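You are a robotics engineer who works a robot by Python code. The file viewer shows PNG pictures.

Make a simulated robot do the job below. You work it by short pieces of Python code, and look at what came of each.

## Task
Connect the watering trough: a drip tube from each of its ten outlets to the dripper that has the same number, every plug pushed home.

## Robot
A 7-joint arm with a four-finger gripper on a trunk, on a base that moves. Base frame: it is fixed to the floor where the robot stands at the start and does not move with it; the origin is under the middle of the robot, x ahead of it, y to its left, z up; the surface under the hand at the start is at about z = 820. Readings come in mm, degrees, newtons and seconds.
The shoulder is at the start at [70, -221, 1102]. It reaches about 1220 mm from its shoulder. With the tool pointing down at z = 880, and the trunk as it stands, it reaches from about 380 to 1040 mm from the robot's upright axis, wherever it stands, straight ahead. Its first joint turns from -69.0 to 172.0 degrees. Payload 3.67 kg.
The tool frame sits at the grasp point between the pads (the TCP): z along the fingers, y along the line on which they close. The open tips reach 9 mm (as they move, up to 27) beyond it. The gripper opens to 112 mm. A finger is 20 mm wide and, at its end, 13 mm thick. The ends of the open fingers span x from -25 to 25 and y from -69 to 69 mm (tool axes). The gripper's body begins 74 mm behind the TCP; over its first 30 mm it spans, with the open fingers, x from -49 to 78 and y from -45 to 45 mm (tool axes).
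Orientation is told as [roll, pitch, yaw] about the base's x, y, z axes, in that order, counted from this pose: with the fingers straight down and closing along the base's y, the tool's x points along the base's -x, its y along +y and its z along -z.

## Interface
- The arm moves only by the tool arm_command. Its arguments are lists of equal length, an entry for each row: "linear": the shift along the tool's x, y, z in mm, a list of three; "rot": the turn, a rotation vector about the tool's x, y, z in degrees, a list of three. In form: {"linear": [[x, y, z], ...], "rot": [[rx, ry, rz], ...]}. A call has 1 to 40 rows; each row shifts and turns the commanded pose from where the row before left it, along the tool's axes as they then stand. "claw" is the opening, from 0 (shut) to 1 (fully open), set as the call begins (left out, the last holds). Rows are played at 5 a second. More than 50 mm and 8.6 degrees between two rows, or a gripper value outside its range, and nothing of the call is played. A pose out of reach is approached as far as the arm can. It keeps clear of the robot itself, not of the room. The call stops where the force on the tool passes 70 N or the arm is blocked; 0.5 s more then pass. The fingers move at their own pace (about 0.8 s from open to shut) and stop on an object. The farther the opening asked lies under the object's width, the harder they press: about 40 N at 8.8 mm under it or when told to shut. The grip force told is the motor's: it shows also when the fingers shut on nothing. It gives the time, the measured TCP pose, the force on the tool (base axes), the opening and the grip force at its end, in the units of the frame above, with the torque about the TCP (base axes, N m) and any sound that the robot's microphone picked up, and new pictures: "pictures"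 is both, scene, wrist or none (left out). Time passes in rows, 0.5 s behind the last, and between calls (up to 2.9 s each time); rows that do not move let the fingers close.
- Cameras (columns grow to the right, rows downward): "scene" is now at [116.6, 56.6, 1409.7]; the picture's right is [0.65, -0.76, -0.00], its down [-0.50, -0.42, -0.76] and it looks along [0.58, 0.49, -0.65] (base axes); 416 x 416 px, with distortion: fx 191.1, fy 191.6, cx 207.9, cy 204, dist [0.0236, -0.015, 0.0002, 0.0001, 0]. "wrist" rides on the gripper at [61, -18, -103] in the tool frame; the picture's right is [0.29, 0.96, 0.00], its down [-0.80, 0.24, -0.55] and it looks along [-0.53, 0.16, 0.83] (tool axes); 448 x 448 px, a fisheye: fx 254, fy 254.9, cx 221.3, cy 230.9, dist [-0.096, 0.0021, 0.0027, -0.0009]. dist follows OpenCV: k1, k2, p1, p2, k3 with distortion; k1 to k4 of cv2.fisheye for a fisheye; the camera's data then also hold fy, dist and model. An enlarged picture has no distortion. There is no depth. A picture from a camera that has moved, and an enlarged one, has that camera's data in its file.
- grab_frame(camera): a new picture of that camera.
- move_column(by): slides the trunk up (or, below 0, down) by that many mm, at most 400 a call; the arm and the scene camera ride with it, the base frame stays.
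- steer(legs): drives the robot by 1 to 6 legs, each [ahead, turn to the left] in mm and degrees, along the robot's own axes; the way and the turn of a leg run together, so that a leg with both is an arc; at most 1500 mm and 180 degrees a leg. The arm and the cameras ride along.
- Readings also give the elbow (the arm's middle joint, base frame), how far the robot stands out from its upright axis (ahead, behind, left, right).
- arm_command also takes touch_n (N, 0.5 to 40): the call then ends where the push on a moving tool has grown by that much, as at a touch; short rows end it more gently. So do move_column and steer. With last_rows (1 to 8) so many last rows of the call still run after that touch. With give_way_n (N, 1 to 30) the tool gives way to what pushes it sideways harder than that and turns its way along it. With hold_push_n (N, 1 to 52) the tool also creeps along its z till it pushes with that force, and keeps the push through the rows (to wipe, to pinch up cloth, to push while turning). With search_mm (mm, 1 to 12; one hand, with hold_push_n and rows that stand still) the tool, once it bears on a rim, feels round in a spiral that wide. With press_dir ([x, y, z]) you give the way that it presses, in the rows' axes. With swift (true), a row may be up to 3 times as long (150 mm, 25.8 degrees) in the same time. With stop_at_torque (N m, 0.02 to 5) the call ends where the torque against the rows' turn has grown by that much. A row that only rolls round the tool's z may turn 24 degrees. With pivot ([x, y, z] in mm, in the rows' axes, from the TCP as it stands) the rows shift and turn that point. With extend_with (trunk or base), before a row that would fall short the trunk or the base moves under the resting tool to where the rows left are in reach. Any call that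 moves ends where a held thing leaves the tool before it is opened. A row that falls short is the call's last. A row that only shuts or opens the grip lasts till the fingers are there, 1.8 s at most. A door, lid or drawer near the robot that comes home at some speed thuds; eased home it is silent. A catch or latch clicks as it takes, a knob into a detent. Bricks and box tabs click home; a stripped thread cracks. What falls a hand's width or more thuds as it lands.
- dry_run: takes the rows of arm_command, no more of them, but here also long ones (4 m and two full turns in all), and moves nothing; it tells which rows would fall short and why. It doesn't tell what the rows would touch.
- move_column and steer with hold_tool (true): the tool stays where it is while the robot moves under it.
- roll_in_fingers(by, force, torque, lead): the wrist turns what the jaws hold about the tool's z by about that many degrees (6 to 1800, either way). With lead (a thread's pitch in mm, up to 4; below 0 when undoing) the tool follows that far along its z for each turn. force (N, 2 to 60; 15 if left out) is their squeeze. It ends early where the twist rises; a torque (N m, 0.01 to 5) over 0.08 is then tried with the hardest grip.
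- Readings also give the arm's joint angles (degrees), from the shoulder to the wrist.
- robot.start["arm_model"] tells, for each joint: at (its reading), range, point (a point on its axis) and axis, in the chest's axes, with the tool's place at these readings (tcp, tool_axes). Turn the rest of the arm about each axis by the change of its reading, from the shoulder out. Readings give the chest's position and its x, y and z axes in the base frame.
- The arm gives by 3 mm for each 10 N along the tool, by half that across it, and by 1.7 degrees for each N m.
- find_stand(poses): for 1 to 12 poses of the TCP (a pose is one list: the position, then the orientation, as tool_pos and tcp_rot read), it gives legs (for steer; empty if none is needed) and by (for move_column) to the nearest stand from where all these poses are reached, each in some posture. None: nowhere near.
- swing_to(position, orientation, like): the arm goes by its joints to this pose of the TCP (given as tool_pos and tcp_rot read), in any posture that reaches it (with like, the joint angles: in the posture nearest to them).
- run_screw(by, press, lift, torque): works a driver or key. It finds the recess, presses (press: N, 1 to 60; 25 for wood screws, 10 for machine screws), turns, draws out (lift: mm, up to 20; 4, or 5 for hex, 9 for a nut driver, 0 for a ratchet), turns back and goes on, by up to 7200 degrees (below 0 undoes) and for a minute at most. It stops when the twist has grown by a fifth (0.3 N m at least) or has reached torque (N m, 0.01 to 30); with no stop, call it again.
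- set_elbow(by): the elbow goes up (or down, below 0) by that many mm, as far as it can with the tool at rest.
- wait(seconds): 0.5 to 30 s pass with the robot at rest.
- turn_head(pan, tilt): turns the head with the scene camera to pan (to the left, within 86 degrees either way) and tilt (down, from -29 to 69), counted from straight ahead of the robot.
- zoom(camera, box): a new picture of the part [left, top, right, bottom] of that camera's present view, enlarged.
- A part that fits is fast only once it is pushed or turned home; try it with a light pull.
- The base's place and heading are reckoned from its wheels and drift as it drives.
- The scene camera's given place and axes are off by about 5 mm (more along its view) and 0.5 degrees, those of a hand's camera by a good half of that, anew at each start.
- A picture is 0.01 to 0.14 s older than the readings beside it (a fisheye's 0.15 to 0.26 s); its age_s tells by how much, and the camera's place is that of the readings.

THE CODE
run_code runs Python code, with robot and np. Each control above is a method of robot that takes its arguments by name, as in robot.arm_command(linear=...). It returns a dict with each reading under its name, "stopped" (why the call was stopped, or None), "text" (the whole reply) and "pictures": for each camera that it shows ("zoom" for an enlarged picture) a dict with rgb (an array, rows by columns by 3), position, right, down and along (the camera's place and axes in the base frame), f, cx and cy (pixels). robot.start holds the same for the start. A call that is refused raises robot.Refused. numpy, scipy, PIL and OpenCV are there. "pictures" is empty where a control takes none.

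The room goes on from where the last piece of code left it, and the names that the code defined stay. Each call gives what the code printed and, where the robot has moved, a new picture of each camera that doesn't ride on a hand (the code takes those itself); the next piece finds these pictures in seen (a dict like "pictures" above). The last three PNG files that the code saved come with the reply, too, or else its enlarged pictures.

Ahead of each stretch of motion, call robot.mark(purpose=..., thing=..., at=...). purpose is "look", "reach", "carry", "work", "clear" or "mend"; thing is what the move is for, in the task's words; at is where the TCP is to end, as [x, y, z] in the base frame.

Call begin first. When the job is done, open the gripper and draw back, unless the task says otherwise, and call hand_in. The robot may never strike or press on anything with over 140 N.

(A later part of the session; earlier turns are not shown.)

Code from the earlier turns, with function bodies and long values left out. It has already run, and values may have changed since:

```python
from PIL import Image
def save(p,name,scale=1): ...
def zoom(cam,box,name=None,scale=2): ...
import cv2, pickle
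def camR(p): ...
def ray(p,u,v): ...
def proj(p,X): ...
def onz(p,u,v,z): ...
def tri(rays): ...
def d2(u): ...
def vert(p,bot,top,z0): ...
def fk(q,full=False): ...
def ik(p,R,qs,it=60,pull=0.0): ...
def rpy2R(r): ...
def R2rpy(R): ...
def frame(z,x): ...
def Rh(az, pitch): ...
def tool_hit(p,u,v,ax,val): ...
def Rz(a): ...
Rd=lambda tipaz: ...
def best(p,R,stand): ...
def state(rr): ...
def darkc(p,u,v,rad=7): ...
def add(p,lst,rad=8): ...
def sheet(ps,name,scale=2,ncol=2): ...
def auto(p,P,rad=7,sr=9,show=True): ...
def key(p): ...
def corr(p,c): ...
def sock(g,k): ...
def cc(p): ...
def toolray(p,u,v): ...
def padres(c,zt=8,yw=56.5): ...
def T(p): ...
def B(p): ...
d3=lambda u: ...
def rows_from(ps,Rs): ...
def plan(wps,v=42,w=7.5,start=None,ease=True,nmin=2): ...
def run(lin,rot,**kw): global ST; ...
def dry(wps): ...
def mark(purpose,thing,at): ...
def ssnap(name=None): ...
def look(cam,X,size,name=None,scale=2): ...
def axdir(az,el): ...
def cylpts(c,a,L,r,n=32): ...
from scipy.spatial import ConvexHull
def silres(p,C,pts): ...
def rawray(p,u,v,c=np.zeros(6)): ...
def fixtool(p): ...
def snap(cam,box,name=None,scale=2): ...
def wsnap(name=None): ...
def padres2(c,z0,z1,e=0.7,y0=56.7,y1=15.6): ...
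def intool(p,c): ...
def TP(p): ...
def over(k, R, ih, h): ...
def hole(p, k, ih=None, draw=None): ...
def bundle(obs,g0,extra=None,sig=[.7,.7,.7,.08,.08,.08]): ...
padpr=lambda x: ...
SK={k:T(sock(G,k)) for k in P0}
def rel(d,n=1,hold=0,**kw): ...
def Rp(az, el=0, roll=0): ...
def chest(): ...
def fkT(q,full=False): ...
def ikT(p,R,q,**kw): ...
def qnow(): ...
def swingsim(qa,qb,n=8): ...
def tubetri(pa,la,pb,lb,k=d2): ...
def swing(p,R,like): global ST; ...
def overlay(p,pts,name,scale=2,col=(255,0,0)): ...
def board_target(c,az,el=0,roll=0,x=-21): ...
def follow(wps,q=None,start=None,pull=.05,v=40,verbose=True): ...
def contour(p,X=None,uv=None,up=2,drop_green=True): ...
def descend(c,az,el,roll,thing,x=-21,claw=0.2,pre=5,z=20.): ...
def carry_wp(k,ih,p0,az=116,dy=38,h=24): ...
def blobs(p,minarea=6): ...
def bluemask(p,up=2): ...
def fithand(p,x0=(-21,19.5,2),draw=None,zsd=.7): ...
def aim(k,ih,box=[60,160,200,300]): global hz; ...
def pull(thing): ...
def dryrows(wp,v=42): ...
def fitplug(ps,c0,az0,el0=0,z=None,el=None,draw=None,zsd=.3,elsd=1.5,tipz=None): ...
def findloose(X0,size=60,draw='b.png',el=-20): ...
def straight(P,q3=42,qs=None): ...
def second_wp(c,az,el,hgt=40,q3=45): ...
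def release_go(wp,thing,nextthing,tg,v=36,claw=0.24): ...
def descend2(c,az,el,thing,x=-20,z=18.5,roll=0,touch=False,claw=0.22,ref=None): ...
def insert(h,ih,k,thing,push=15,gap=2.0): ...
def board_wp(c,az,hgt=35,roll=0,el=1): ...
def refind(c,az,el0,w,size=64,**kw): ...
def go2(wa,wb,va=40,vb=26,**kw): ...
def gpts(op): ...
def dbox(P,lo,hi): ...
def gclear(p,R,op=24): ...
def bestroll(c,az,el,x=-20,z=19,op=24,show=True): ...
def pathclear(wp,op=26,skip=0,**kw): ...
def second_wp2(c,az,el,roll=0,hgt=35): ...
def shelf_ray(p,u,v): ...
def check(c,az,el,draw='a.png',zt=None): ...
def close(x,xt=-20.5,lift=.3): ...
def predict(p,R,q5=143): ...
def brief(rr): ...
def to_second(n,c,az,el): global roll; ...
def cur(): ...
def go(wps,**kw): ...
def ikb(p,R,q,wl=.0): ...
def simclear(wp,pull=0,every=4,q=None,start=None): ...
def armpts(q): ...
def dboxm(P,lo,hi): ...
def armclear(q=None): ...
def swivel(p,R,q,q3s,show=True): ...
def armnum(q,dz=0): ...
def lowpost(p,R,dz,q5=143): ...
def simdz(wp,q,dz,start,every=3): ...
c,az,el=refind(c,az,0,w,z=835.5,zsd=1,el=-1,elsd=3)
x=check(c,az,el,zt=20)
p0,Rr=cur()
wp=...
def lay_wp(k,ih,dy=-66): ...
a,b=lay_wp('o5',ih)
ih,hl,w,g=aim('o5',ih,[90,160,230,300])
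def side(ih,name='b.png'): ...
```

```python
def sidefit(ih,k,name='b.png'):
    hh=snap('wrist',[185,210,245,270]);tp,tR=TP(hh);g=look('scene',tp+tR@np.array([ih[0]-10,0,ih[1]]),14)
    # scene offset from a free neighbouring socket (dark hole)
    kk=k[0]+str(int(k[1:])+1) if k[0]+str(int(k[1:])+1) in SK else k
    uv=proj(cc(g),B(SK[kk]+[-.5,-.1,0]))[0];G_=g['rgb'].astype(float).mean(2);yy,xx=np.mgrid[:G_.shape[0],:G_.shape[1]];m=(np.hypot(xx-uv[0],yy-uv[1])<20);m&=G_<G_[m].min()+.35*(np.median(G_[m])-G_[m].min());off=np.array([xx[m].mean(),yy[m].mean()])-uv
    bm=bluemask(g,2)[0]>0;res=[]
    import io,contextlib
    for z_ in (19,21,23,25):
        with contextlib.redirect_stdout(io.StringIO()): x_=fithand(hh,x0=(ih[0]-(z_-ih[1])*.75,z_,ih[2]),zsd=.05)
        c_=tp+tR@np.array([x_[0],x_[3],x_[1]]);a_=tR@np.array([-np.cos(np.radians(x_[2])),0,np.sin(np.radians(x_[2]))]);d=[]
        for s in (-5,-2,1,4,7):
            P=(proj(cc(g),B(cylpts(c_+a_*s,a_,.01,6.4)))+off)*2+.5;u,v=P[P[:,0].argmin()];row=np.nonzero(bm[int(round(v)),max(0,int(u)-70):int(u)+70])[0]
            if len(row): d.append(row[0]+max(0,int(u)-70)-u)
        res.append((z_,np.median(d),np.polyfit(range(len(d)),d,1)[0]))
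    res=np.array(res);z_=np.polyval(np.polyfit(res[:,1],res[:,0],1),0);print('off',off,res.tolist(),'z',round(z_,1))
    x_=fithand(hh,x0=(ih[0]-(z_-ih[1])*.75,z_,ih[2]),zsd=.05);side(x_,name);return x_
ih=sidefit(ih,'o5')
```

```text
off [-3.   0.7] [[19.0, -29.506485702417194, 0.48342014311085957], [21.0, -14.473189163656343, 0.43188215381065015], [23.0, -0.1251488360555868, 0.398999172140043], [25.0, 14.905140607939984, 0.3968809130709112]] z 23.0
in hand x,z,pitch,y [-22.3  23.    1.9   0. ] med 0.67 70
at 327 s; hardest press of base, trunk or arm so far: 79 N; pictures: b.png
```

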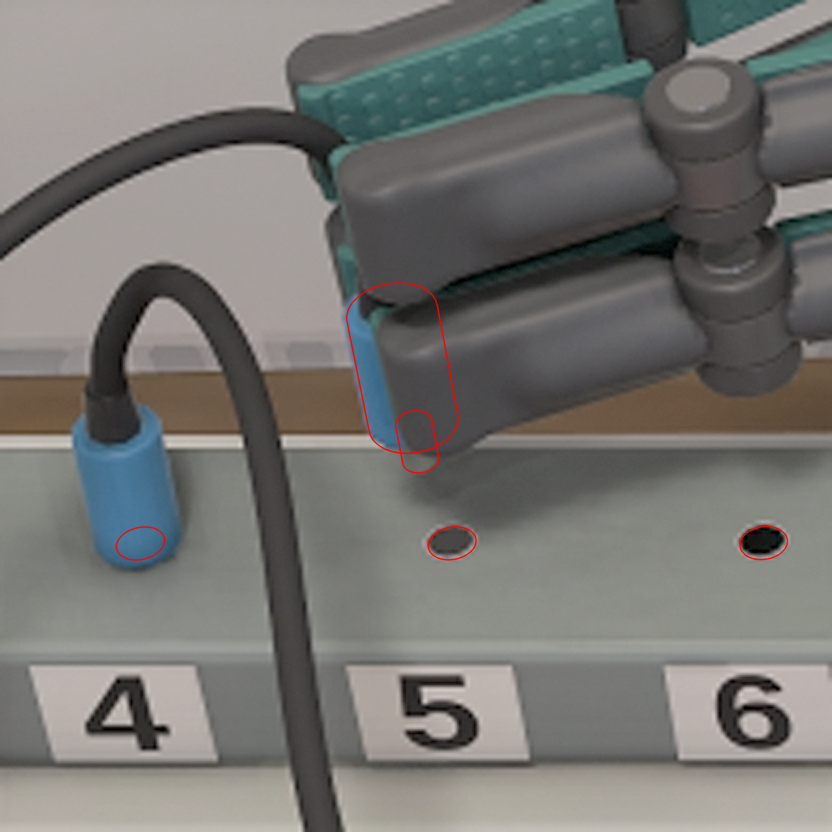

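```python
print(insert(hl,ih,'o5','drip tube 5 plug into outlet 5'));armclear()
```

```text
move [-13.5  -1.4  -1.5]
t=330.6 pos=[711.1 849.  978.7] F=[0.2 0.8 4.4] w=12.8 q=[88, 36, 65, 84, 17, -59, 60] stop=stopped in row 18: the force on the tool changed by as much as
    ['heard: snap', 'stops so far: 2']
shoulder over socket [-1.6  0.2 -0.6]
t=331.8 pos=[710.9 849.3 979. ] F=[-1.2  1.5 -1.1] w=12.8 q=[88, 36, 64, 84, 16, -59, 60] stop=stopped in row 3: the force on the tool changed by as much as 
    ['stops so far: 2']
True
elbow [ 560.  296. 1202.] wrist [807. 649. 987.] axis to manifold,drippers,bench,shelf [ 82. 181. 157. 282.]
at 332 s; hardest press of base, trunk or arm so far: 79 N; pictures: scene
```

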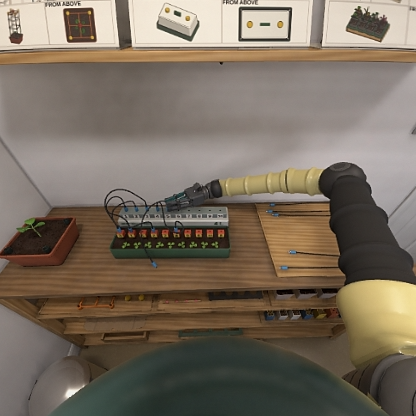

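```python
c,az,el=findloose(np.array([490,915,828.]),el=-40);g=snap('scene',[100,180,200,280],'a.png')
roll=bestroll(c+[0,0,2],az,el,show=True);wp,tg=second_wp2(c+[0,0,2],az,el,roll);print(roll,tg);dryrows(wp);pathclear(wp);q=simclear(wp)
```

```text
plug [503.7 911.2 835.9] az,el [234.2 -57.1] off [0.2 0.4 1.6] med [0.11]
-50 [  1.7 -33.2 -14.1] tool az 109 pitch 20
-40 [  2.9 -16.    0.7] tool az 99 pitch 25
-30 [ 4.4 -7.8 30.1] tool az 89 pitch 28
-20 [ 6.3 -1.6 40.8] tool az 78 pitch 31
-10 [ 8.4 -1.6 43.4] tool az 66 pitch 32
0 [10.7 -0.9 44.1] tool az 54 pitch 33
10 [ 8.4  0.5 45.5] tool az 42 pitch 32
20 [ 6.3  2.6 47.6] tool az 31 pitch 31
30 [ 4.4  5.4 50.4] tool az 20 pitch 28
40 [ 2.9  8.6 53.6] tool az 9 pitch 25
50 [ 1.7 12.4 57.4] tool az -1 pitch 20
30 [494.2 914.3 863.7]
18 every row is in reach
path clearance bench,trough,drippers [20.6 34.6 60.6] [47 47  0] 48
[88, 37, 64, 83, 16, -60, 60] 0 elbow [ 558.  292. 1205.] wrist [812. 640. 991.] axis to manifold,drippers,bench,shelf [ 87. 187. 161. 280.]
[103, 41, 58, 95, 11, -46, 70] 0 elbow [ 535.  249. 1305.] wrist [ 780.  616. 1114.] axis to manifold,drippers,bench,shelf [175. 250. 284. 186.]
[114, 42, 49, 107, 10, -28, 80] 0 elbow [ 511.  236. 1379.] wrist [ 710.  620. 1168.] axis to manifold,drippers,bench,shelf [222. 259. 338. 137.]
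[128, 37, 39, 119, 13, -9, 90] 0 elbow [ 482.  260. 1471.] wrist [ 618.  640. 1209.] axis to manifold,drippers,bench,shelf [270. 283. 379. 119.]
[136, 30, 35, 130, 20, 10, 97] 0 elbow [ 456.  311. 1544.] wrist [ 524.  669. 1230.] axis to manifold,drippers,bench,shelf [323. 310. 400. 145.]
[127, 24, 44, 140, 18, 45, 107] 0 elbow [ 506.  377. 1505.] wrist [ 405.  715. 1177.] axis to manifold,drippers,bench,shelf [358. 310. 347. 105.]
[114, 9, 47, 140, 20, 77, 118] 0 elbow [ 555.  525. 1425.] wrist [ 315.  778. 1093.] axis to manifold,drippers,bench,shelf [374. 315. 263.  87.]
[102, -1, 45, 132, 23, 95, 126] 0 elbow [ 566.  622. 1320.] wrist [283. 834. 993.] axis to manifold,drippers,bench,shelf [316. 264. 163. 178.]
[102, -2, 45, 131, 23, 96, 126] 0 elbow [ 565.  628. 1311.] wrist [281. 838. 984.] axis to manifold,drippers,bench,shelf [310. 259. 154. 186.]
at 332 s; hardest press of base, trunk or arm so far: 79 N; pictures: scene, b.png, a.png
```

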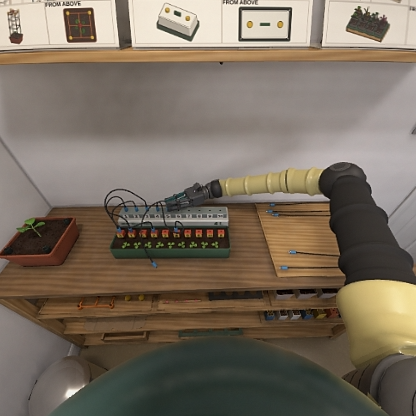

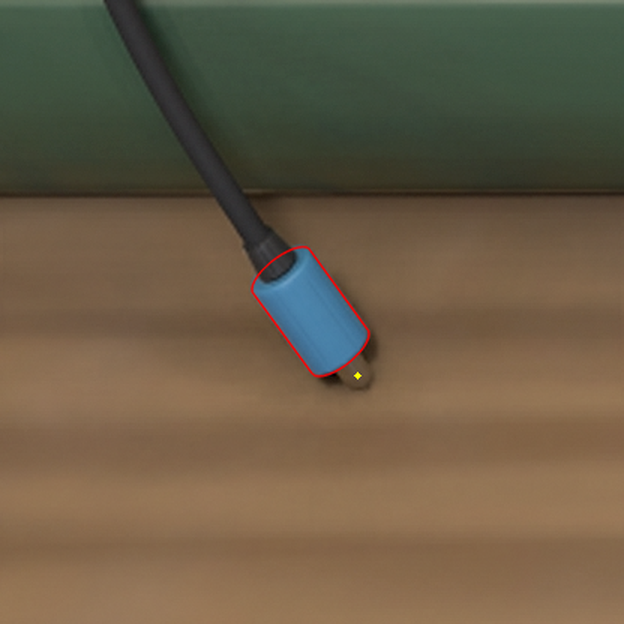

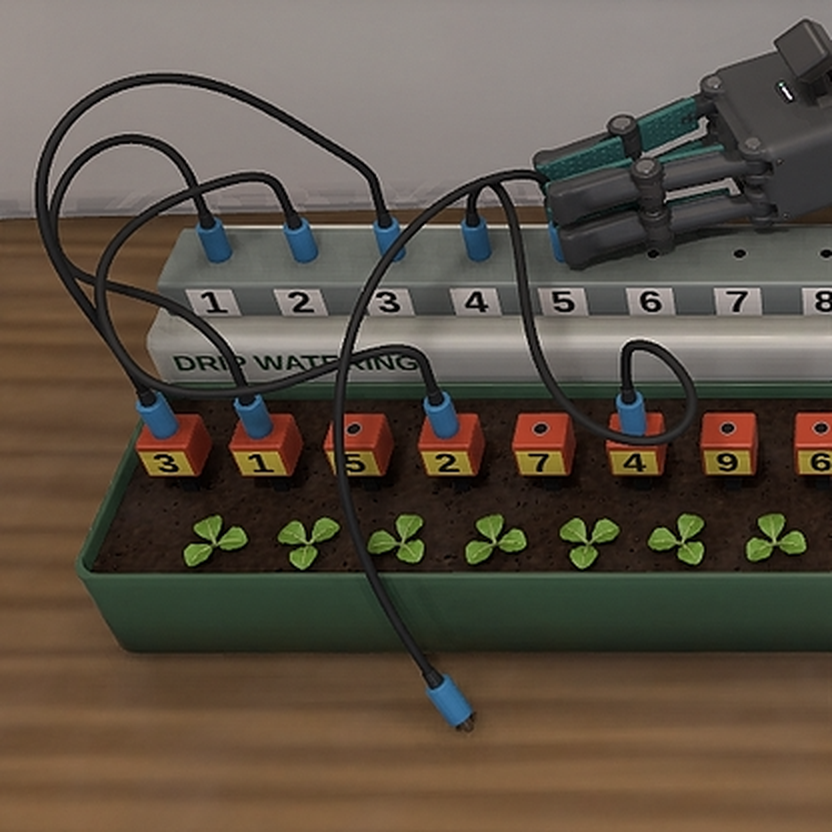

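```python
to_second(5,c,az,el)
```

```text
path clearance bench,trough,drippers [20.6 34.6 60.6] [47 47  0] 48
roll 30 [ 4.4  5.4 50.4]
t=332.3 pos=[711.4 848.8 978.8] F=[ 0.4  0.4 -0.1] w=26.8 q=[88, 36, 64, 84, 16, -59, 60] stop=
    ['mean force: [-0.81, 0.32, -0.1]', 'stops so far: 2']
t=336.3 pos=[464.  901.6 877.6] F=[ 0.1  0.1 -0.4] w=26.8 q=[102, -2, 45, 131, 23, 96, 126] stop=
    ['stops so far: 2']
elbow [ 565.  628. 1309.] wrist [280. 835. 982.] axis to manifold,drippers,bench,shelf [309. 257. 152. 188.]
at 336 s; hardest press of base, trunk or arm so far: 79 N; pictures: scene
```

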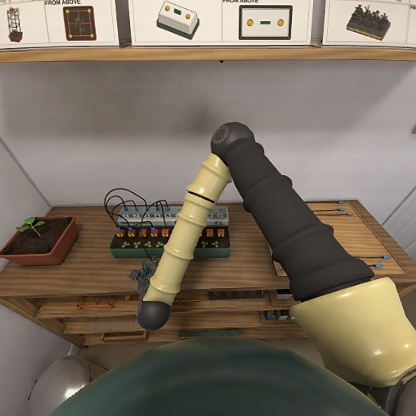

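```python
w=wsnap('b.png');c,az,el=refind(c,az,el,w);roll=bestroll(c,az,el,show=True);print(roll)
```

```text
plug [500.8 910.9 836.3] az,el [234.4 -57.7] off [ 0.   0.  -0.1] med [0.17]
in tool [-19.7  -1.5  52.6] tcp [463.9 902.6 877.9]
-50 [  0.2 -30.5 -14. ] tool az 109 pitch 20
-40 [  1.4 -16.2   3.5] tool az 99 pitch 24
-30 [ 2.9 -5.1 33.2] tool az 89 pitch 28
-20 [ 4.7  1.3 43.9] tool az 78 pitch 30
-10 [ 6.8  1.5 46.5] tool az 66 pitch 32
0 [ 9.   2.2 47.2] tool az 54 pitch 32
10 [ 6.8  3.7 48.7] tool az 43 pitch 32
20 [ 4.7  5.8 50.8] tool az 31 pitch 30
30 [ 2.9  8.5 53.5] tool az 20 pitch 28
40 [ 1.4 11.8 56.8] tool az 10 pitch 24
50 [ 0.2 15.5 60.5] tool az 0 pitch 20
15
at 336 s; hardest press of base, trunk or arm so far: 79 N; pictures: b.png, a.png
```

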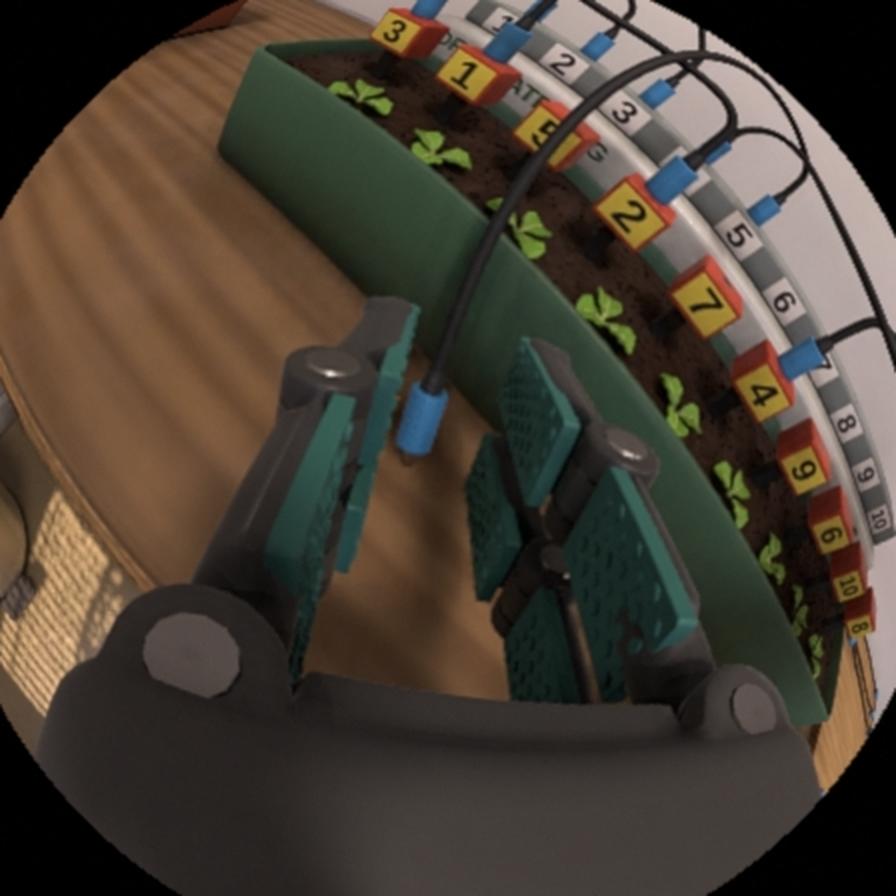

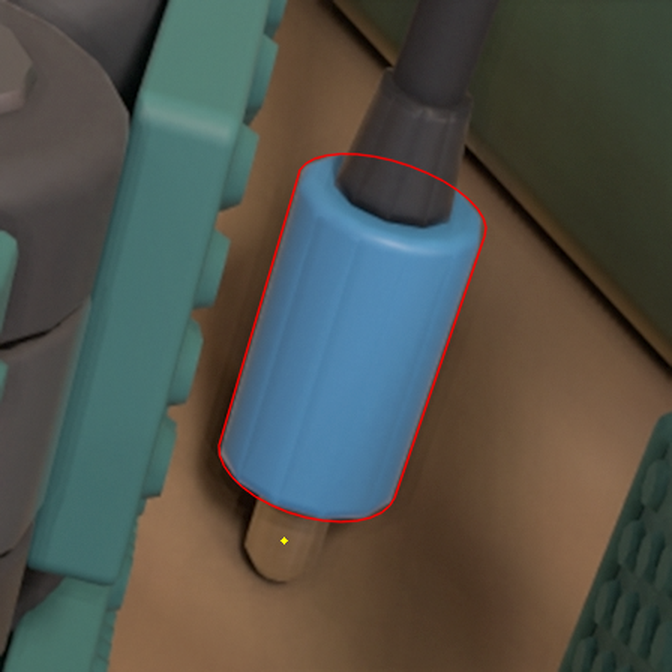

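```python
roll=20;descend2(c,az,el+2.5,'drip tube 5, dripper plug',roll=roll,ref=TP(w),x=-20,z=18)
```

```text
t=337.5 pos=[494.9 913.6 864. ] F=[-1.6 -0.4  0. ] w=24.1 q=[104, 3, 42, 129, 15, 80, 124] stop=
    ['stops so far: 2']
at 337 s; hardest press of base, trunk or arm so far: 79 N; pictures: scene
```

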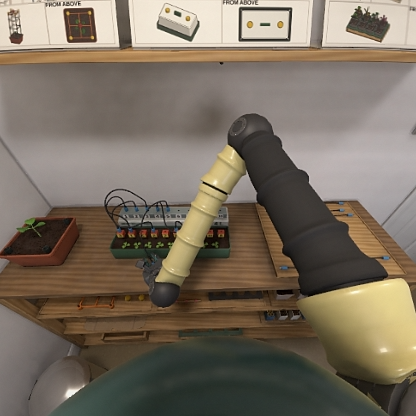

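```python
x=check(c,az,el)
```

```text
plug [504.6 909.7 839.2] az,el [234.3 -57.7] off [-0.  -0.  -0.1] med [0.2]
in tool [-18.8   1.   17.6] pitch 2.4 yaw -0.9 tcp [497.5 911.7 863.9]
at 337 s; hardest press of base, trunk or arm so far: 79 N; pictures: a.png
```

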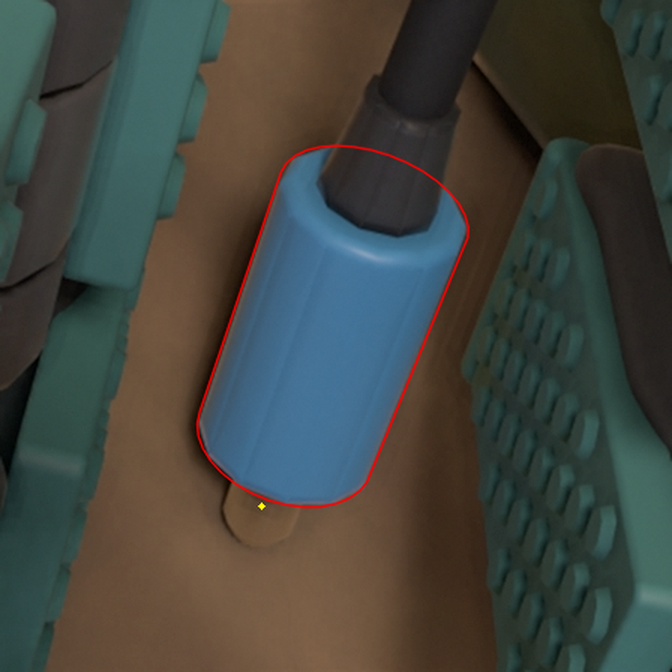

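```python
x=check(c,az,el,zt=19);close(x,xt=-20.3,lift=0)
ih=np.array([-20.3,19.,1.]);p0,Rr=cur();R=Rh(17,ih[2]);hv=over('d3',R,ih,24)
wp=[(p0+[-8,0,45],Rh(29,24)),((497,928,972),Rh(21,9)),(hv+[-38,-10,4],Rh(17,2)),(hv,R)]
dryrows(wp);cl=pathclear(wp,op=13,skip=2);q=simclear(wp)
assert cl.min()>4 and armnum(q)[3]>70
mark('carry','drip tube 5 to dripper 5',hv);go(wp,v=28);armclear()
```

```text
plug [505.6 909.7 837.4] az,el [231.3 -55. ] off [-0.   0.   0.3] med [0.28]
in tool [-20.    1.3  19.3] pitch -0.6 yaw -1.6 tcp [497.5 911.7 863.9]
t=337.8 pos=[495.1 913.6 864.1] F=[-2.  -0.1  0.5] w=24.1 q=[104, 3, 42, 129, 15, 80, 124] stop=
    ['stops so far: 2']
t=338.6 pos=[496.5 911.7 862.5] F=[-0.8  0.8  0.6] w=12.6 q=[104, 3, 42, 129, 15, 80, 124] stop=
    ['mean force: [-0.82, -0.5, -0.07]', 'stops so far: 2']
9 every row is in reach
path clearance bench,trough,drippers [16.6  8.7  7.4] [ 0  0 19] 20
[103, 3, 42, 130, 14, 82, 126] 0 elbow [ 575.  582. 1326.] wrist [332. 815. 983.] axis to manifold,drippers,bench,shelf [291. 233. 153. 168.]
[101, 5, 46, 132, 10, 93, 134] 0 elbow [ 581.  567. 1308.] wrist [309. 815. 998.] axis to manifold,drippers,bench,shelf [297. 247. 168. 183.]
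[102, 1, 49, 131, 10, 109, 136] 0 elbow [ 571.  607. 1316.] wrist [ 293.  849. 1007.] axis to manifold,drippers,bench,shelf [314. 263. 177. 179.]
[103, 0, 46, 121, 7, 107, 137] 0 elbow [ 568.  614. 1325.] wrist [364. 889. 987.] axis to manifold,drippers,bench,shelf [280. 217. 157. 167.]
[103, 0, 46, 120, 7, 107, 137] 0 elbow [ 568.  614. 1325.] wrist [371. 891. 985.] axis to manifold,drippers,bench,shelf [276. 211. 155. 166.]
t=341.1 pos=[583.4 956.3 982.4] F=[-1.2  0.7 -0.7] w=12.6 q=[102, 1, 47, 120, 6, 106, 136] stop=
    ['stops so far: 2']
elbow [ 570.  605. 1320.] wrist [371. 890. 987.] axis to manifold,drippers,bench,shelf [275. 211. 157. 171.]
at 341 s; hardest press of base, trunk or arm so far: 79 N; pictures: scene, a.png
```

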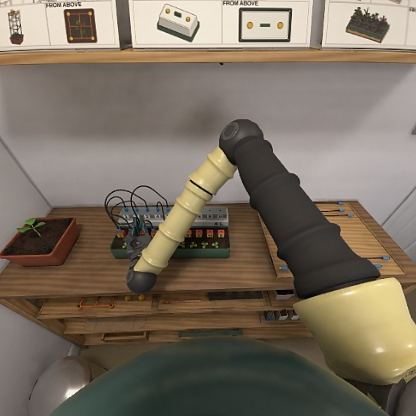

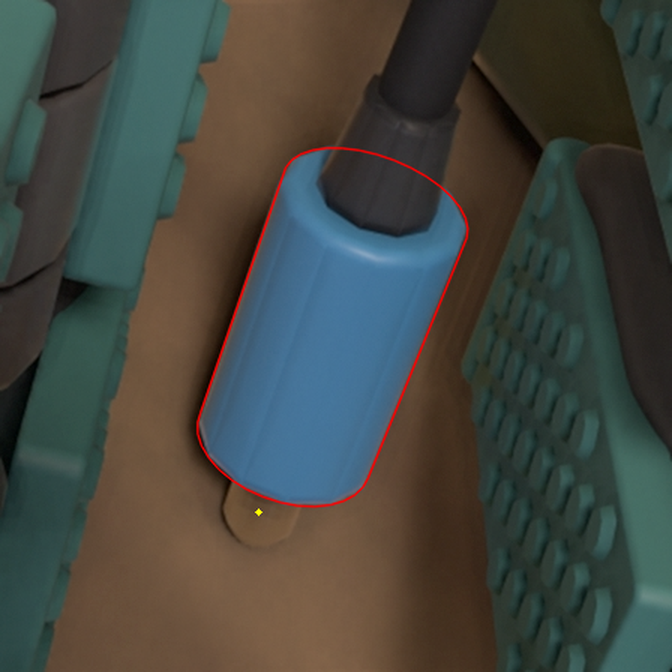

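```python
ih,hl,w,g=aim('d3',ih,[90,170,210,290])
```

```text
in hand x,z,pitch,y [-20.6  19.    1.1   0.2] med 0.54 82
hole d3 off [-2.4, -0.86] r 3.54 n 50 score 1800 in tool [-57.1   0.7  17. ]
at 341 s; hardest press of base, trunk or arm so far: 79 N; pictures: a.png, c.png
```

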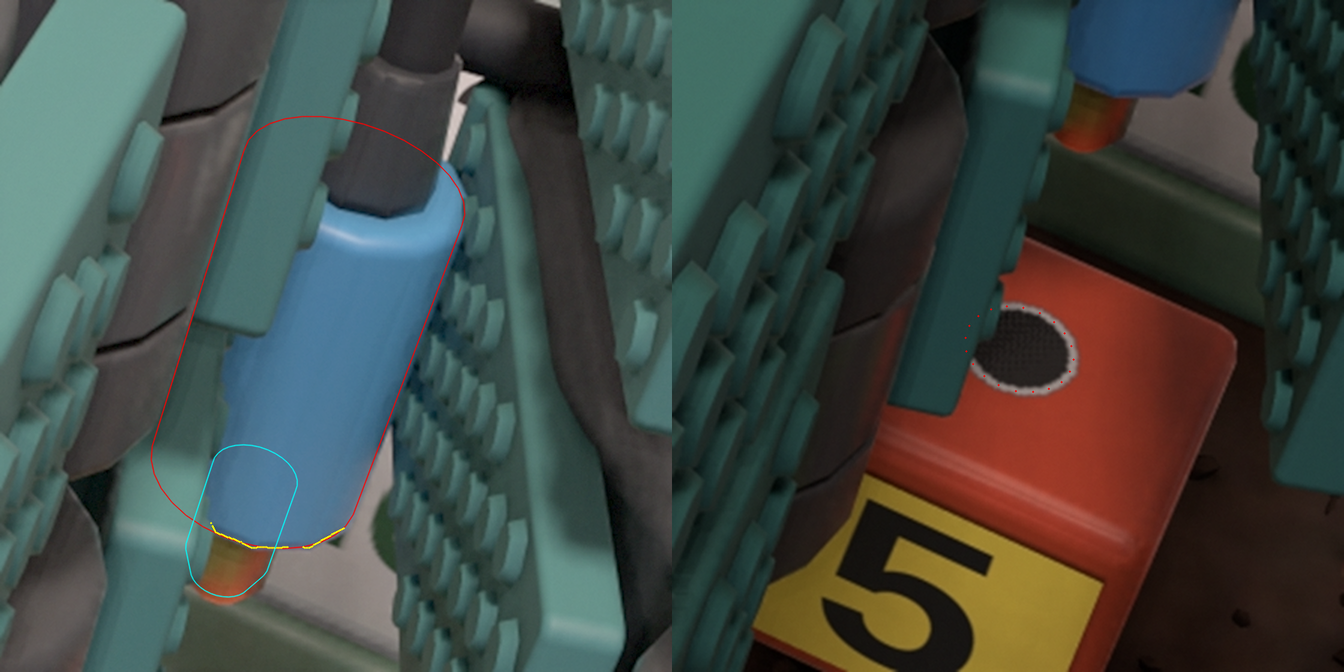

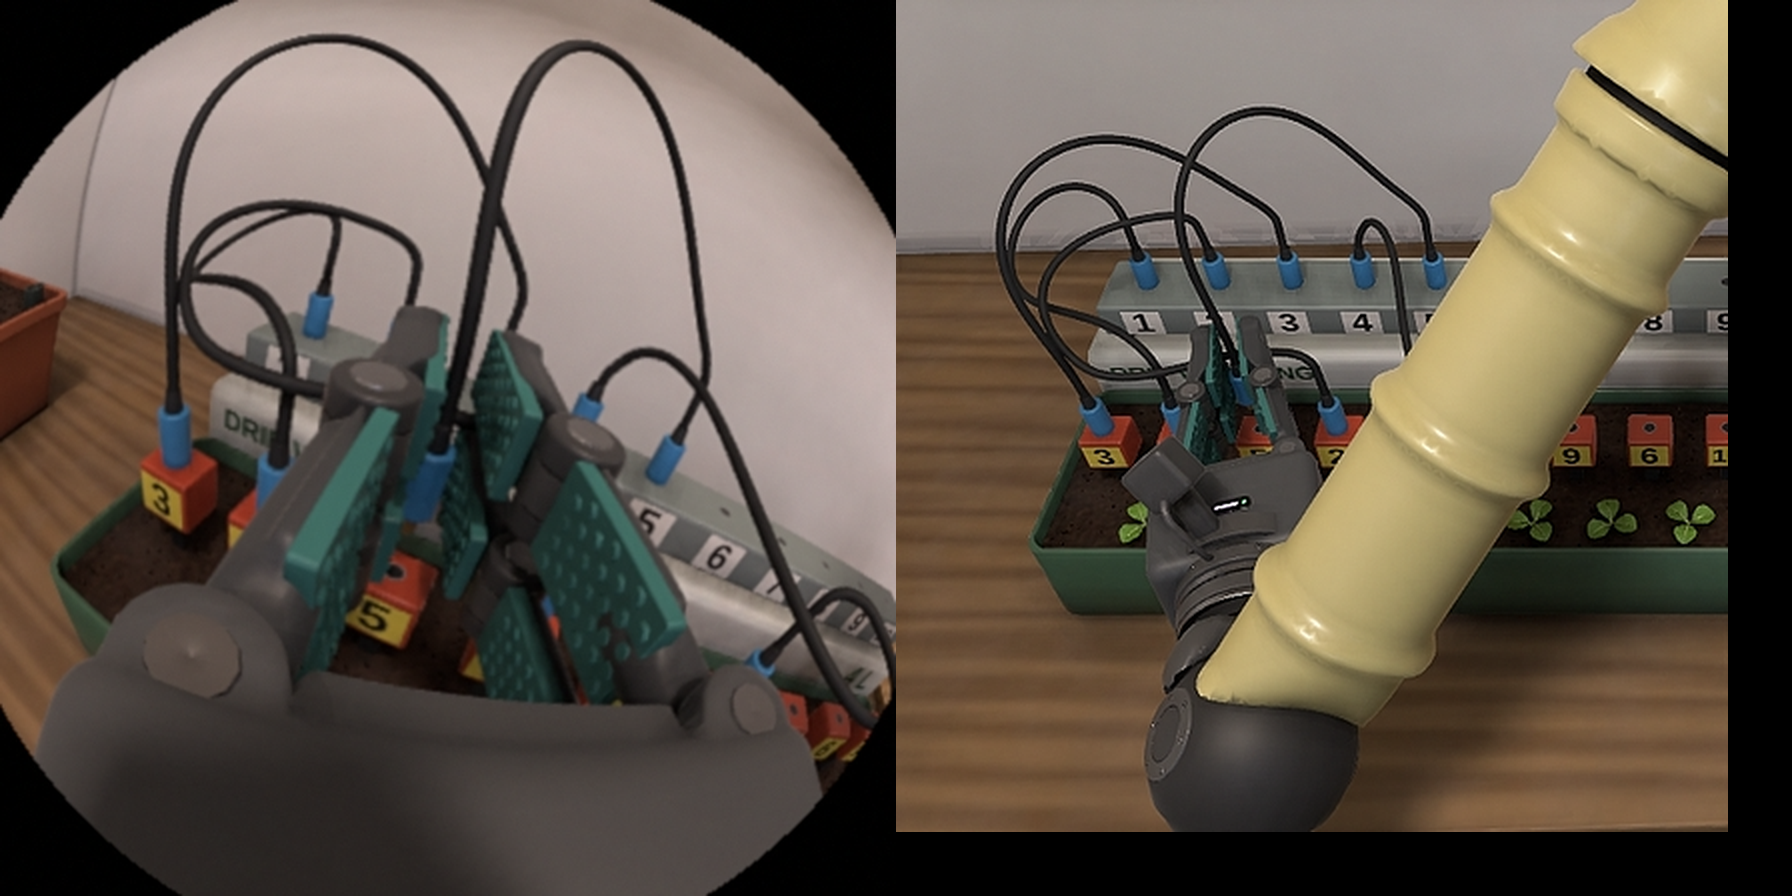

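```python
print(insert(hl+[0,0,.6],ih,'d3','drip tube 5 plug into dripper 5'));armclear()
```

```text
move [-15.1   0.7  -1.8]
t=345.0 pos=[580.9 955.1 956.1] F=[ 0.9 -0.   2.6] w=12.6 q=[100, 0, 45, 118, 5, 107, 137] stop=stopped in row 17: the force on the tool changed by as much as
    ['heard: snap', 'stops so far: 2']
shoulder over socket [-1.2 -0.4 -0.9]
t=346.0 pos=[580.8 955.  956.1] F=[2.8 0.1 1.1] w=12.6 q=[100, 0, 45, 118, 5, 107, 137] stop=stopped in row 2: the force on the tool changed by as much as 
    ['stops so far: 2']
True
elbow [ 570.  614. 1299.] wrist [369. 889. 958.] axis to manifold,drippers,bench,shelf [261. 197. 128. 193.]
at 346 s; hardest press of base, trunk or arm so far: 79 N; pictures: scene
```

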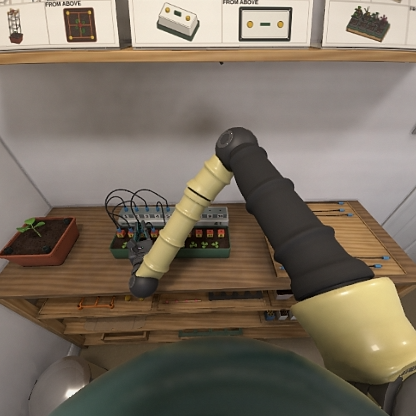

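```python
w=wsnap();g=snap('scene',[330,190,410,280]);sheet([w,g],'a.png')
for uv,ar in blobs(g,20): print(uv.round(),ar,T(onz(cc(g),*uv,835.5)))
```

```text
[72. 61.] 230.5 [874.2 -29.4 835.5]
[76. 93.] 226.75 [819.8  -5.7 835.5]
[114. 115.] 243.5 [785.4 -30.2 835.5]
[279. 313.] 405.75 [536.9 -43.8 835.5]
[242. 350.] 426.5 [499.7  13.2 835.5]
at 346 s; hardest press of base, trunk or arm so far: 79 N; pictures: a.png
```

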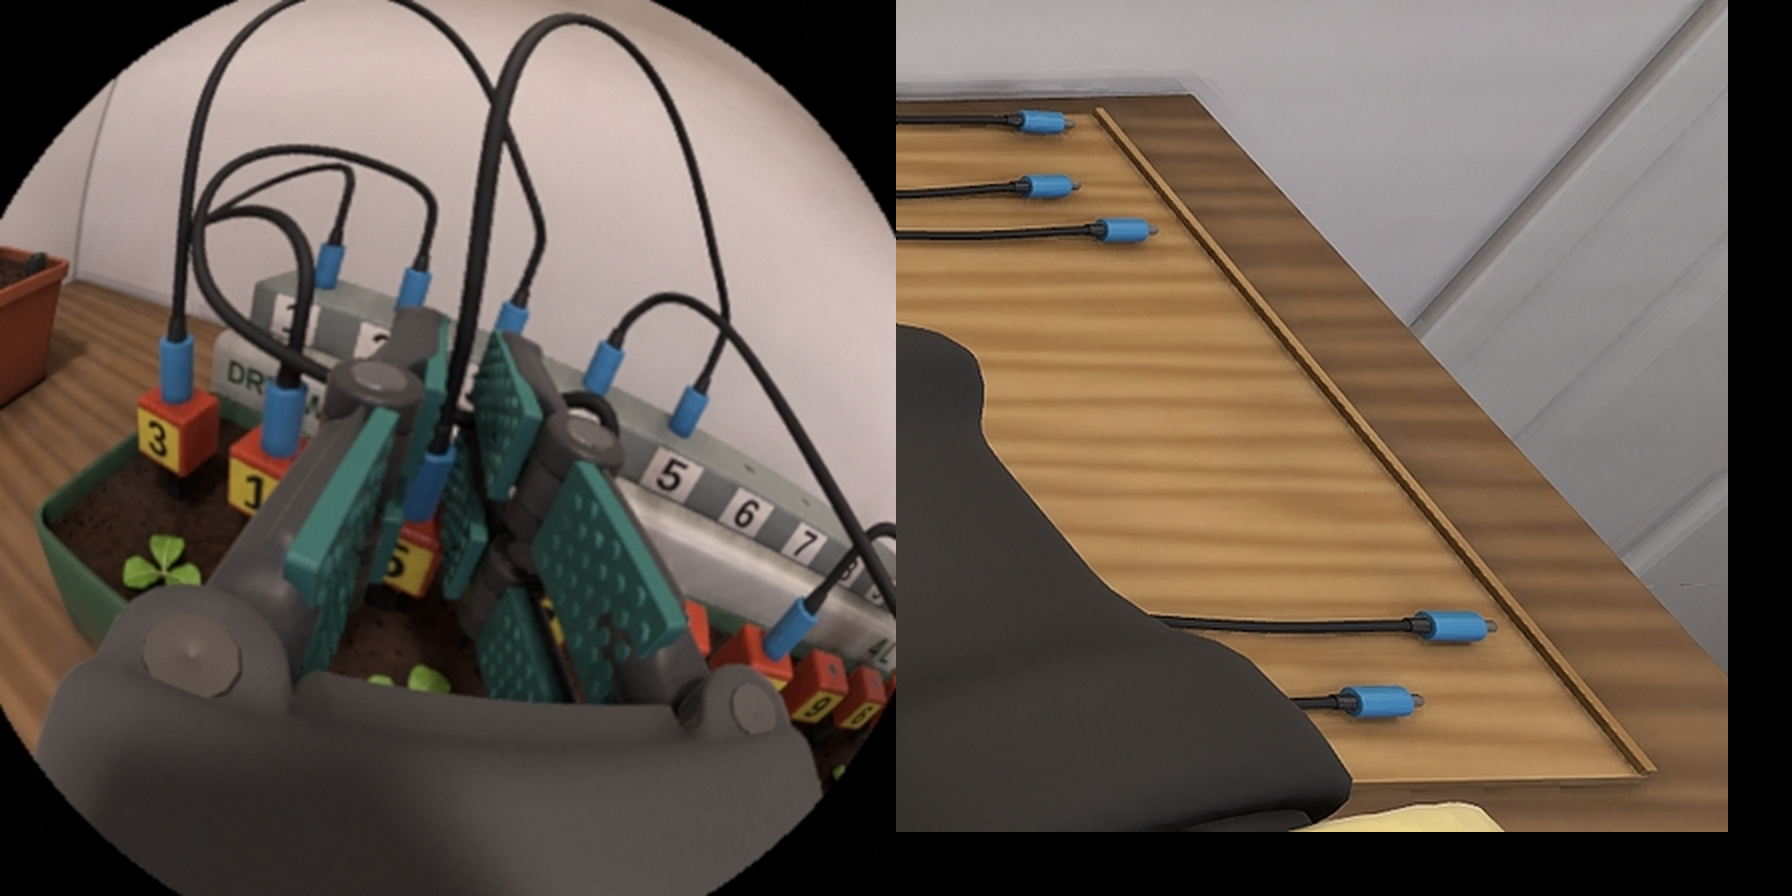

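```python
c=np.array([499.7,13.2,835.5]);az=-88
p0,Rr,R,tg,hv,xa,a0=board_wp(c,az,el=2)
wp=[(p0-Rr[:,2]*35,Rr),(p0+[-85,-35,25],Rh(22,12)),((520,760,1030),Rh(65,28)),((570,500,1030),Rh(98,42)),(hv+[15,75,60],Rh(xa+2,82)),(hv,R)]
dryrows(wp);pathclear(wp,skip=3);q=simclear(wp)
```

```text
30 would fall short: row 8, 9, 10, 11, 12, 13, 14, 15, 16, 17, 18, 19, 20, 21, 22, 23, 24 (row 8: joint 4 at its end (1 is at the shoulder); short by 30.0 mm and 7.0 degrees; another posture of the arm reaches the last pose; with extend_with the robot looks for a place from which the rows are in reach)
path clearance bench,trough,drippers [43.4 40.6  1.1] [86  0  0] 87
[100, -1, 45, 119, 5, 109, 137] 0 elbow [ 569.  618. 1297.] wrist [358. 887. 959.] axis to manifold,drippers,bench,shelf [266. 204. 129. 195.]
[103, 2, 50, 132, 11, 106, 135] 0 elbow [ 571.  590. 1328.] wrist [ 294.  841. 1024.] axis to manifold,drippers,bench,shelf [323. 274. 194. 168.]
[113, 12, 44, 140, 3, 87, 133] 0 elbow [ 563.  499. 1405.] wrist [ 328.  753. 1070.] axis to manifold,drippers,bench,shelf [350. 291. 240.  99.]
[123, 24, 35, 144, -10, 62, 131] 0 elbow [ 526.  376. 1467.] wrist [ 380.  663. 1109.] axis to manifold,drippers,bench,shelf [340. 276. 279.  87.]
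[131, 39, 26, 142, -27, 32, 131] 0 elbow [ 464.  238. 1477.] wrist [ 442.  576. 1135.] axis to manifold,drippers,bench,shelf [305. 258. 305. 143.]
[136, 58, 23, 136, -39, -1, 126] 0 elbow [ 379.   99. 1417.] wrist [ 504.  482. 1153.] axis to manifold,drippers,bench,shelf [299. 278. 323. 238.]
[141, 72, 24, 129, -40, -29, 115] 0 elbow [ 308.   28. 1348.] wrist [ 560.  396. 1168.] axis to manifold,drippers,bench,shelf [330. 330. 338. 295.]
[149, 81, 20, 123, -46, -52, 111] 0 elbow [ 255.   -6. 1297.] wrist [ 591.  319. 1185.] axis to manifold,drippers,bench,shelf [386. 397. 355. 295.]
[153, 97, 27, 121, -64, -74, 120] 0 elbow [ 187.  -28. 1177.] wrist [ 578.  252. 1200.] axis to manifold,drippers,bench,shelf [450. 459. 344. 287.]
[148, 106, 38, 120, -75, -89, 118] 0 elbow [ 138.  -26. 1113.] wrist [ 559.  189. 1202.] axis to manifold,drippers,bench,shelf [507. 512. 278. 291.]
[143, 112, 46, 118, -85, -98, 112] 0 elbow [  95.  -21. 1082.] wrist [ 538.  132. 1192.] axis to manifold,drippers,bench,shelf [556. 558. 244. 307.]
[137, 116, 52, 115, -96, -101, 104] 0 elbow [  55.  -19. 1072.] wrist [ 516.   81. 1169.] axis to manifold,drippers,bench,shelf [597. 596. 233. 336.]
[131, 118, 52, 112, -108, -97, 99] 0 elbow [  25.  -16. 1071.] wrist [ 500.   46. 1116.] axis to manifold,drippers,bench,shelf [615. 611. 231. 391.]
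[131, 118, 52, 112, -109, -96, 99] 0 elbow [  23.  -16. 1072.] wrist [ 499.   44. 1111.] axis to manifold,drippers,bench,shelf [616. 611. 231. 396.]
at 346 s; hardest press of base, trunk or arm so far: 79 N; pictures: scene
```

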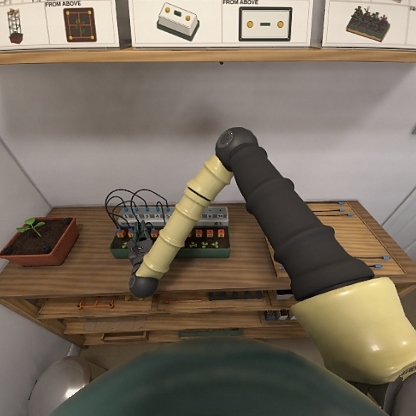

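```python
wp=[(p0-Rr[:,2]*35,Rr),(p0+[-80,-35,30],Rh(24,12)),((560,830,1075),Rh(62,25)),((650,640,1075),Rh(95,30)),((640,380,1030),Rh(100,50)),(hv+[25,75,60],Rh(xa+2,82)),(hv,R)]
dryrows(wp);pathclear(wp,skip=3);q=simclear(wp)
```

```text
32 every row is in reach
path clearance bench,trough,drippers [43.4 40.6  1. ] [94  0  0] 95
[100, -1, 45, 119, 5, 109, 137] 0 elbow [ 569.  618. 1297.] wrist [358. 887. 959.] axis to manifold,drippers,bench,shelf [266. 204. 129. 195.]
[104, 3, 49, 132, 10, 105, 135] 0 elbow [ 571.  586. 1336.] wrist [ 302.  837. 1025.] axis to manifold,drippers,bench,shelf [324. 272. 195. 160.]
[115, 13, 45, 139, 3, 83, 132] 0 elbow [ 556.  490. 1424.] wrist [ 343.  763. 1089.] axis to manifold,drippers,bench,shelf [354. 292. 259.  85.]
[125, 25, 40, 140, -6, 54, 129] 0 elbow [ 513.  367. 1487.] wrist [ 415.  695. 1148.] axis to manifold,drippers,bench,shelf [332. 280. 318.  97.]
[128, 40, 36, 134, -20, 24, 127] 0 elbow [ 473.  242. 1466.] wrist [ 500.  621. 1172.] axis to manifold,drippers,bench,shelf [287. 260. 342. 135.]
[121, 57, 46, 125, -29, -9, 119] 0 elbow [ 428.  121. 1365.] wrist [ 595.  532. 1179.] axis to manifold,drippers,bench,shelf [259. 268. 349. 213.]
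[115, 66, 54, 115, -26, -37, 105] 0 elbow [ 390.   73. 1316.] wrist [ 667.  445. 1187.] axis to manifold,drippers,bench,shelf [292. 318. 357. 248.]
[122, 73, 49, 114, -35, -48, 107] 0 elbow [ 337.   35. 1308.] wrist [ 669.  367. 1200.] axis to manifold,drippers,bench,shelf [352. 377. 370. 254.]
[126, 79, 46, 111, -43, -60, 107] 0 elbow [ 289.    7. 1284.] wrist [ 668.  293. 1201.] axis to manifold,drippers,bench,shelf [407. 431. 371. 266.]
[129, 86, 46, 109, -53, -70, 106] 0 elbow [ 245.  -14. 1253.] wrist [ 660.  224. 1201.] axis to manifold,drippers,bench,shelf [463. 484. 371. 275.]
[131, 95, 48, 111, -67, -81, 109] 0 elbow [ 183.  -31. 1203.] wrist [ 621.  169. 1201.] axis to manifold,drippers,bench,shelf [513. 528. 371. 280.]
[129, 104, 54, 113, -80, -90, 109] 0 elbow [ 117.  -36. 1154.] wrist [ 570.  122. 1192.] axis to manifold,drippers,bench,shelf [557. 565. 319. 297.]
[126, 111, 58, 114, -93, -94, 105] 0 elbow [  59.  -32. 1124.] wrist [ 526.   80. 1169.] axis to manifold,drippers,bench,shelf [595. 595. 287. 333.]
[122, 115, 57, 112, -105, -91, 101] 0 elbow [  25.  -29. 1115.] wrist [ 500.   46. 1116.] axis to manifold,drippers,bench,shelf [615. 611. 277. 391.]
[121, 115, 56, 112, -105, -91, 101] 0 elbow [  23.  -28. 1115.] wrist [ 499.   44. 1111.] axis to manifold,drippers,bench,shelf [616. 611. 277. 396.]
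at 346 s; hardest press of base, trunk or arm so far: 79 N; pictures: scene
```

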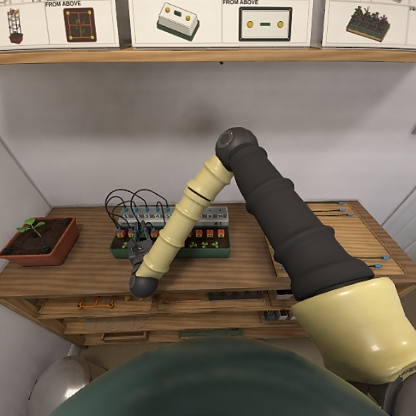

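```python
release_go(wp,'drip tube 5 plug in dripper 5','drip tube 6, outlet plug',tg,v=44);armclear()
```

```text
t=351.1 pos=[579.5 956.4 956. ] F=[0.  0.2 0.7] w=26.6 q=[100, 0, 46, 118, 5, 107, 137] stop=
    ['mean force: [-0.18, 0.52, 1.23]', 'stops so far: 2']
t=358.3 pos=[498.2  37.7 894.1] F=[-0.1 -0.4  0.4] w=27.2 q=[117, 114, 60, 114, -104, -90, 103] stop=
    ['stops so far: 2']
elbow [  26.  -44. 1127.] wrist [ 499.   44. 1114.] axis to manifold,drippers,bench,shelf [617. 612. 284. 393.]
at 358 s; hardest press of base, trunk or arm so far: 79 N; pictures: scene
```

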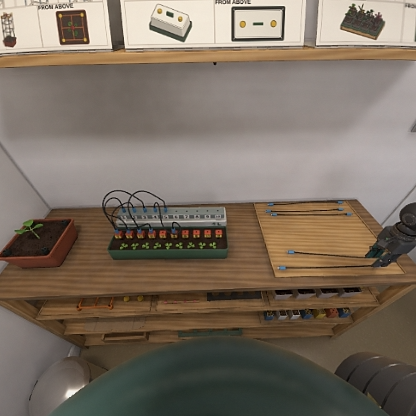

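```python
w=wsnap();g=snap('scene',[90,160,230,290]);sheet([w,g],'b.png');c,az,el=refind(c,az,0,w,z=835.5,zsd=1,el=-1,elsd=3)
```

```text
plug [499.6  18.4 837.2] az,el [-88.2  -2.2] off [-0.  -0.   0.4] med [0.18]
in tool [-18.4  -1.4  56.6] tcp [500.5  38.7 893.2]
at 358 s; hardest press of base, trunk or arm so far: 79 N; pictures: b.png, a.png
```

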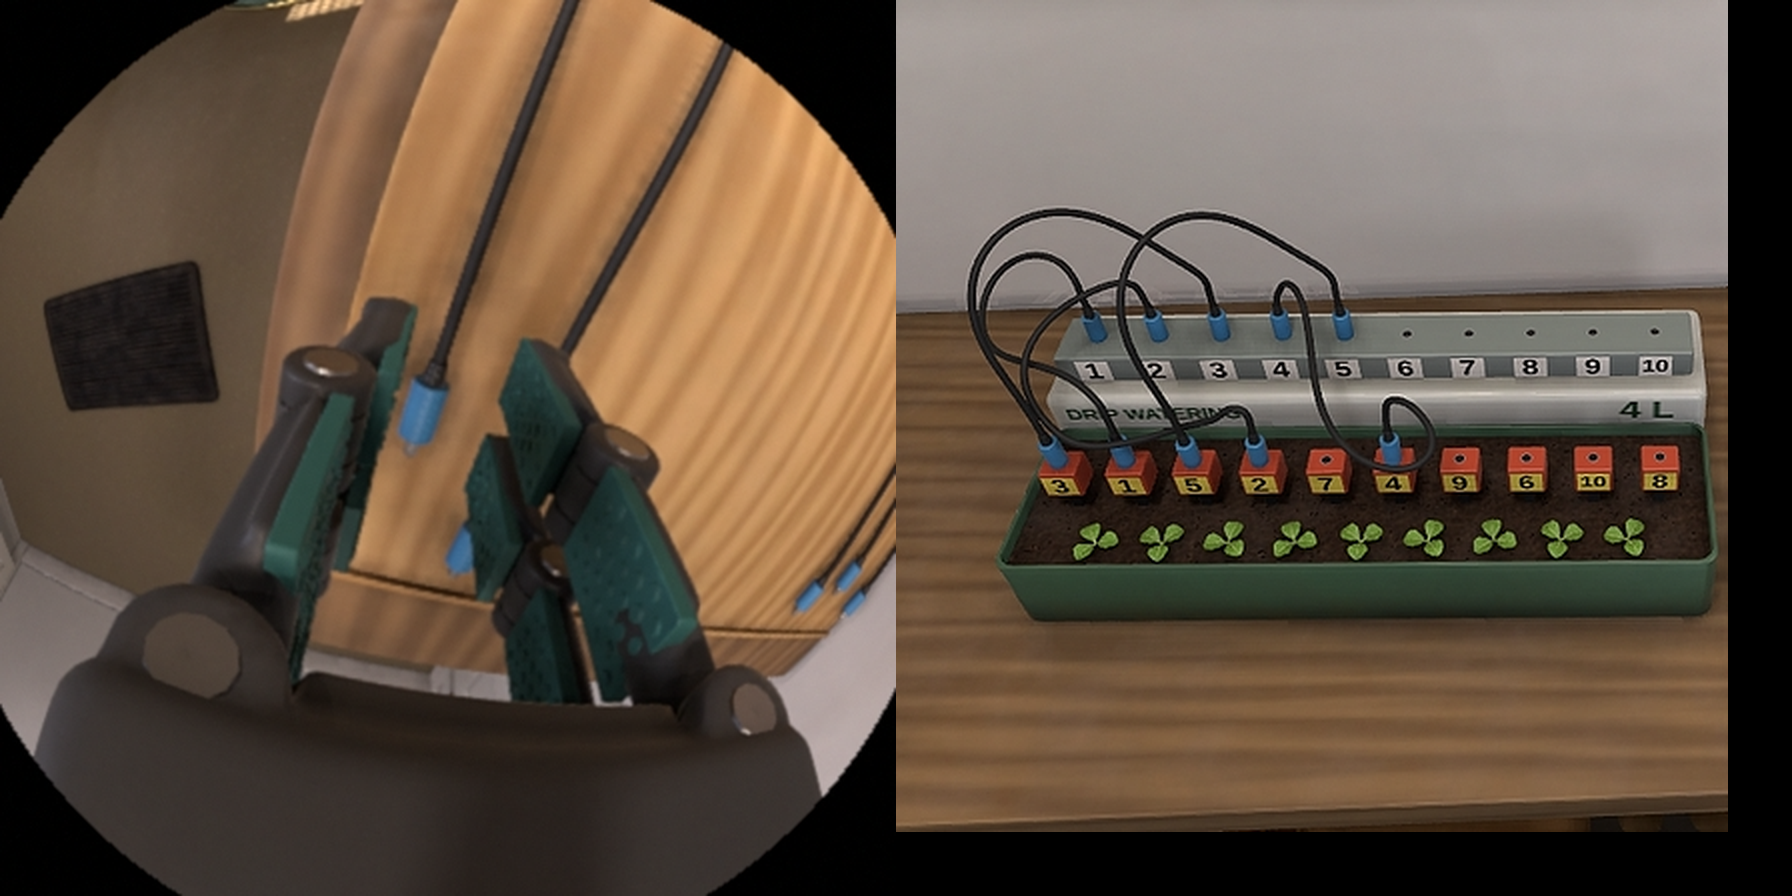

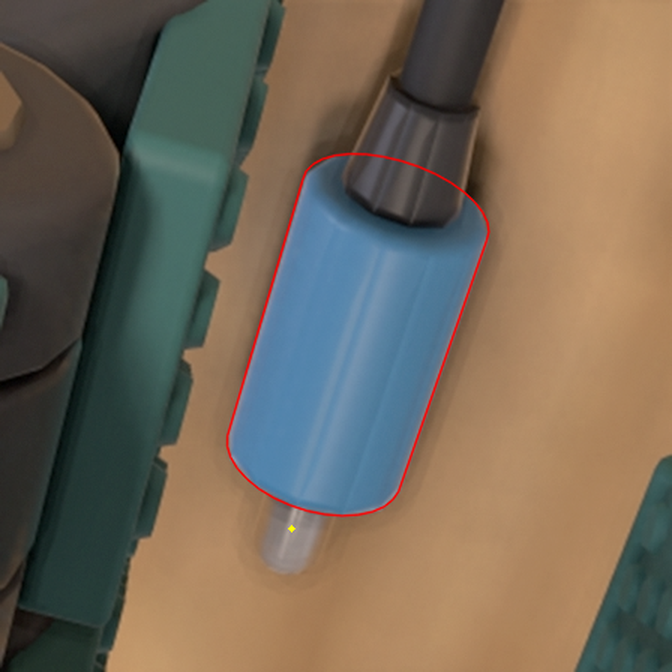

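```python
def descend2(c,az,el,thing,x=-20,z=18.5,roll=0,touch=False,claw=0.22,ref=None):
    tp,tR=ref;R=Rp(az,el,roll);tg=c-R@np.array([x,0,z]);mark('reach',thing,tg)
    pre=5 if touch else 0;hgt=(tg-tp)@R[:,2]
    lin,rot=rows_from(*plan([(tg-R[:,2]*max(hgt*.55,pre+4),R),(tg-R[:,2]*pre,R)],v=14,start=ref));run(lin,rot,claw=claw)
    if touch: rel([0,0,pre+5],5,touch_n=4)
descend2(c+[0,-1,-1.5],az,el+3,'drip tube 6, outlet plug',x=-21,z=20,touch=True,ref=TP(w))
```

```text
t=359.6 pos=[497.7  36.2 861.3] F=[ 0.4 -0.6 -0.4] w=24.9 q=[116, 114, 57, 112, -104, -86, 102] stop=
    ['stops so far: 2']
t=360.9 pos=[497.7  38.  855.9] F=[-0.5  0.2  0.8] w=24.9 q=[116, 114, 56, 112, -104, -85, 102] stop=stopped in row 4: the force on the tool changed by as much as 
    ['stops so far: 2']
at 361 s; hardest press of base, trunk or arm so far: 79 N; pictures: scene
```

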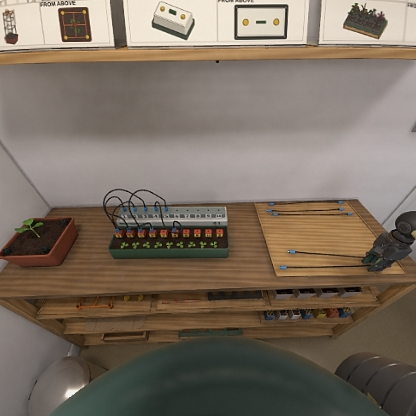

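```python
x=check(c,az,el)
```

```text
plug [498.6  17.5 837.9] az,el [-88.4  -0.9] off [-0.  0.  0.] med [0.24]
in tool [-20.3  -0.6  19.8] pitch 2.0 yaw -0.2 tcp [498.4  38.3 857.3]
at 361 s; hardest press of base, trunk or arm so far: 79 N; pictures: a.png
```

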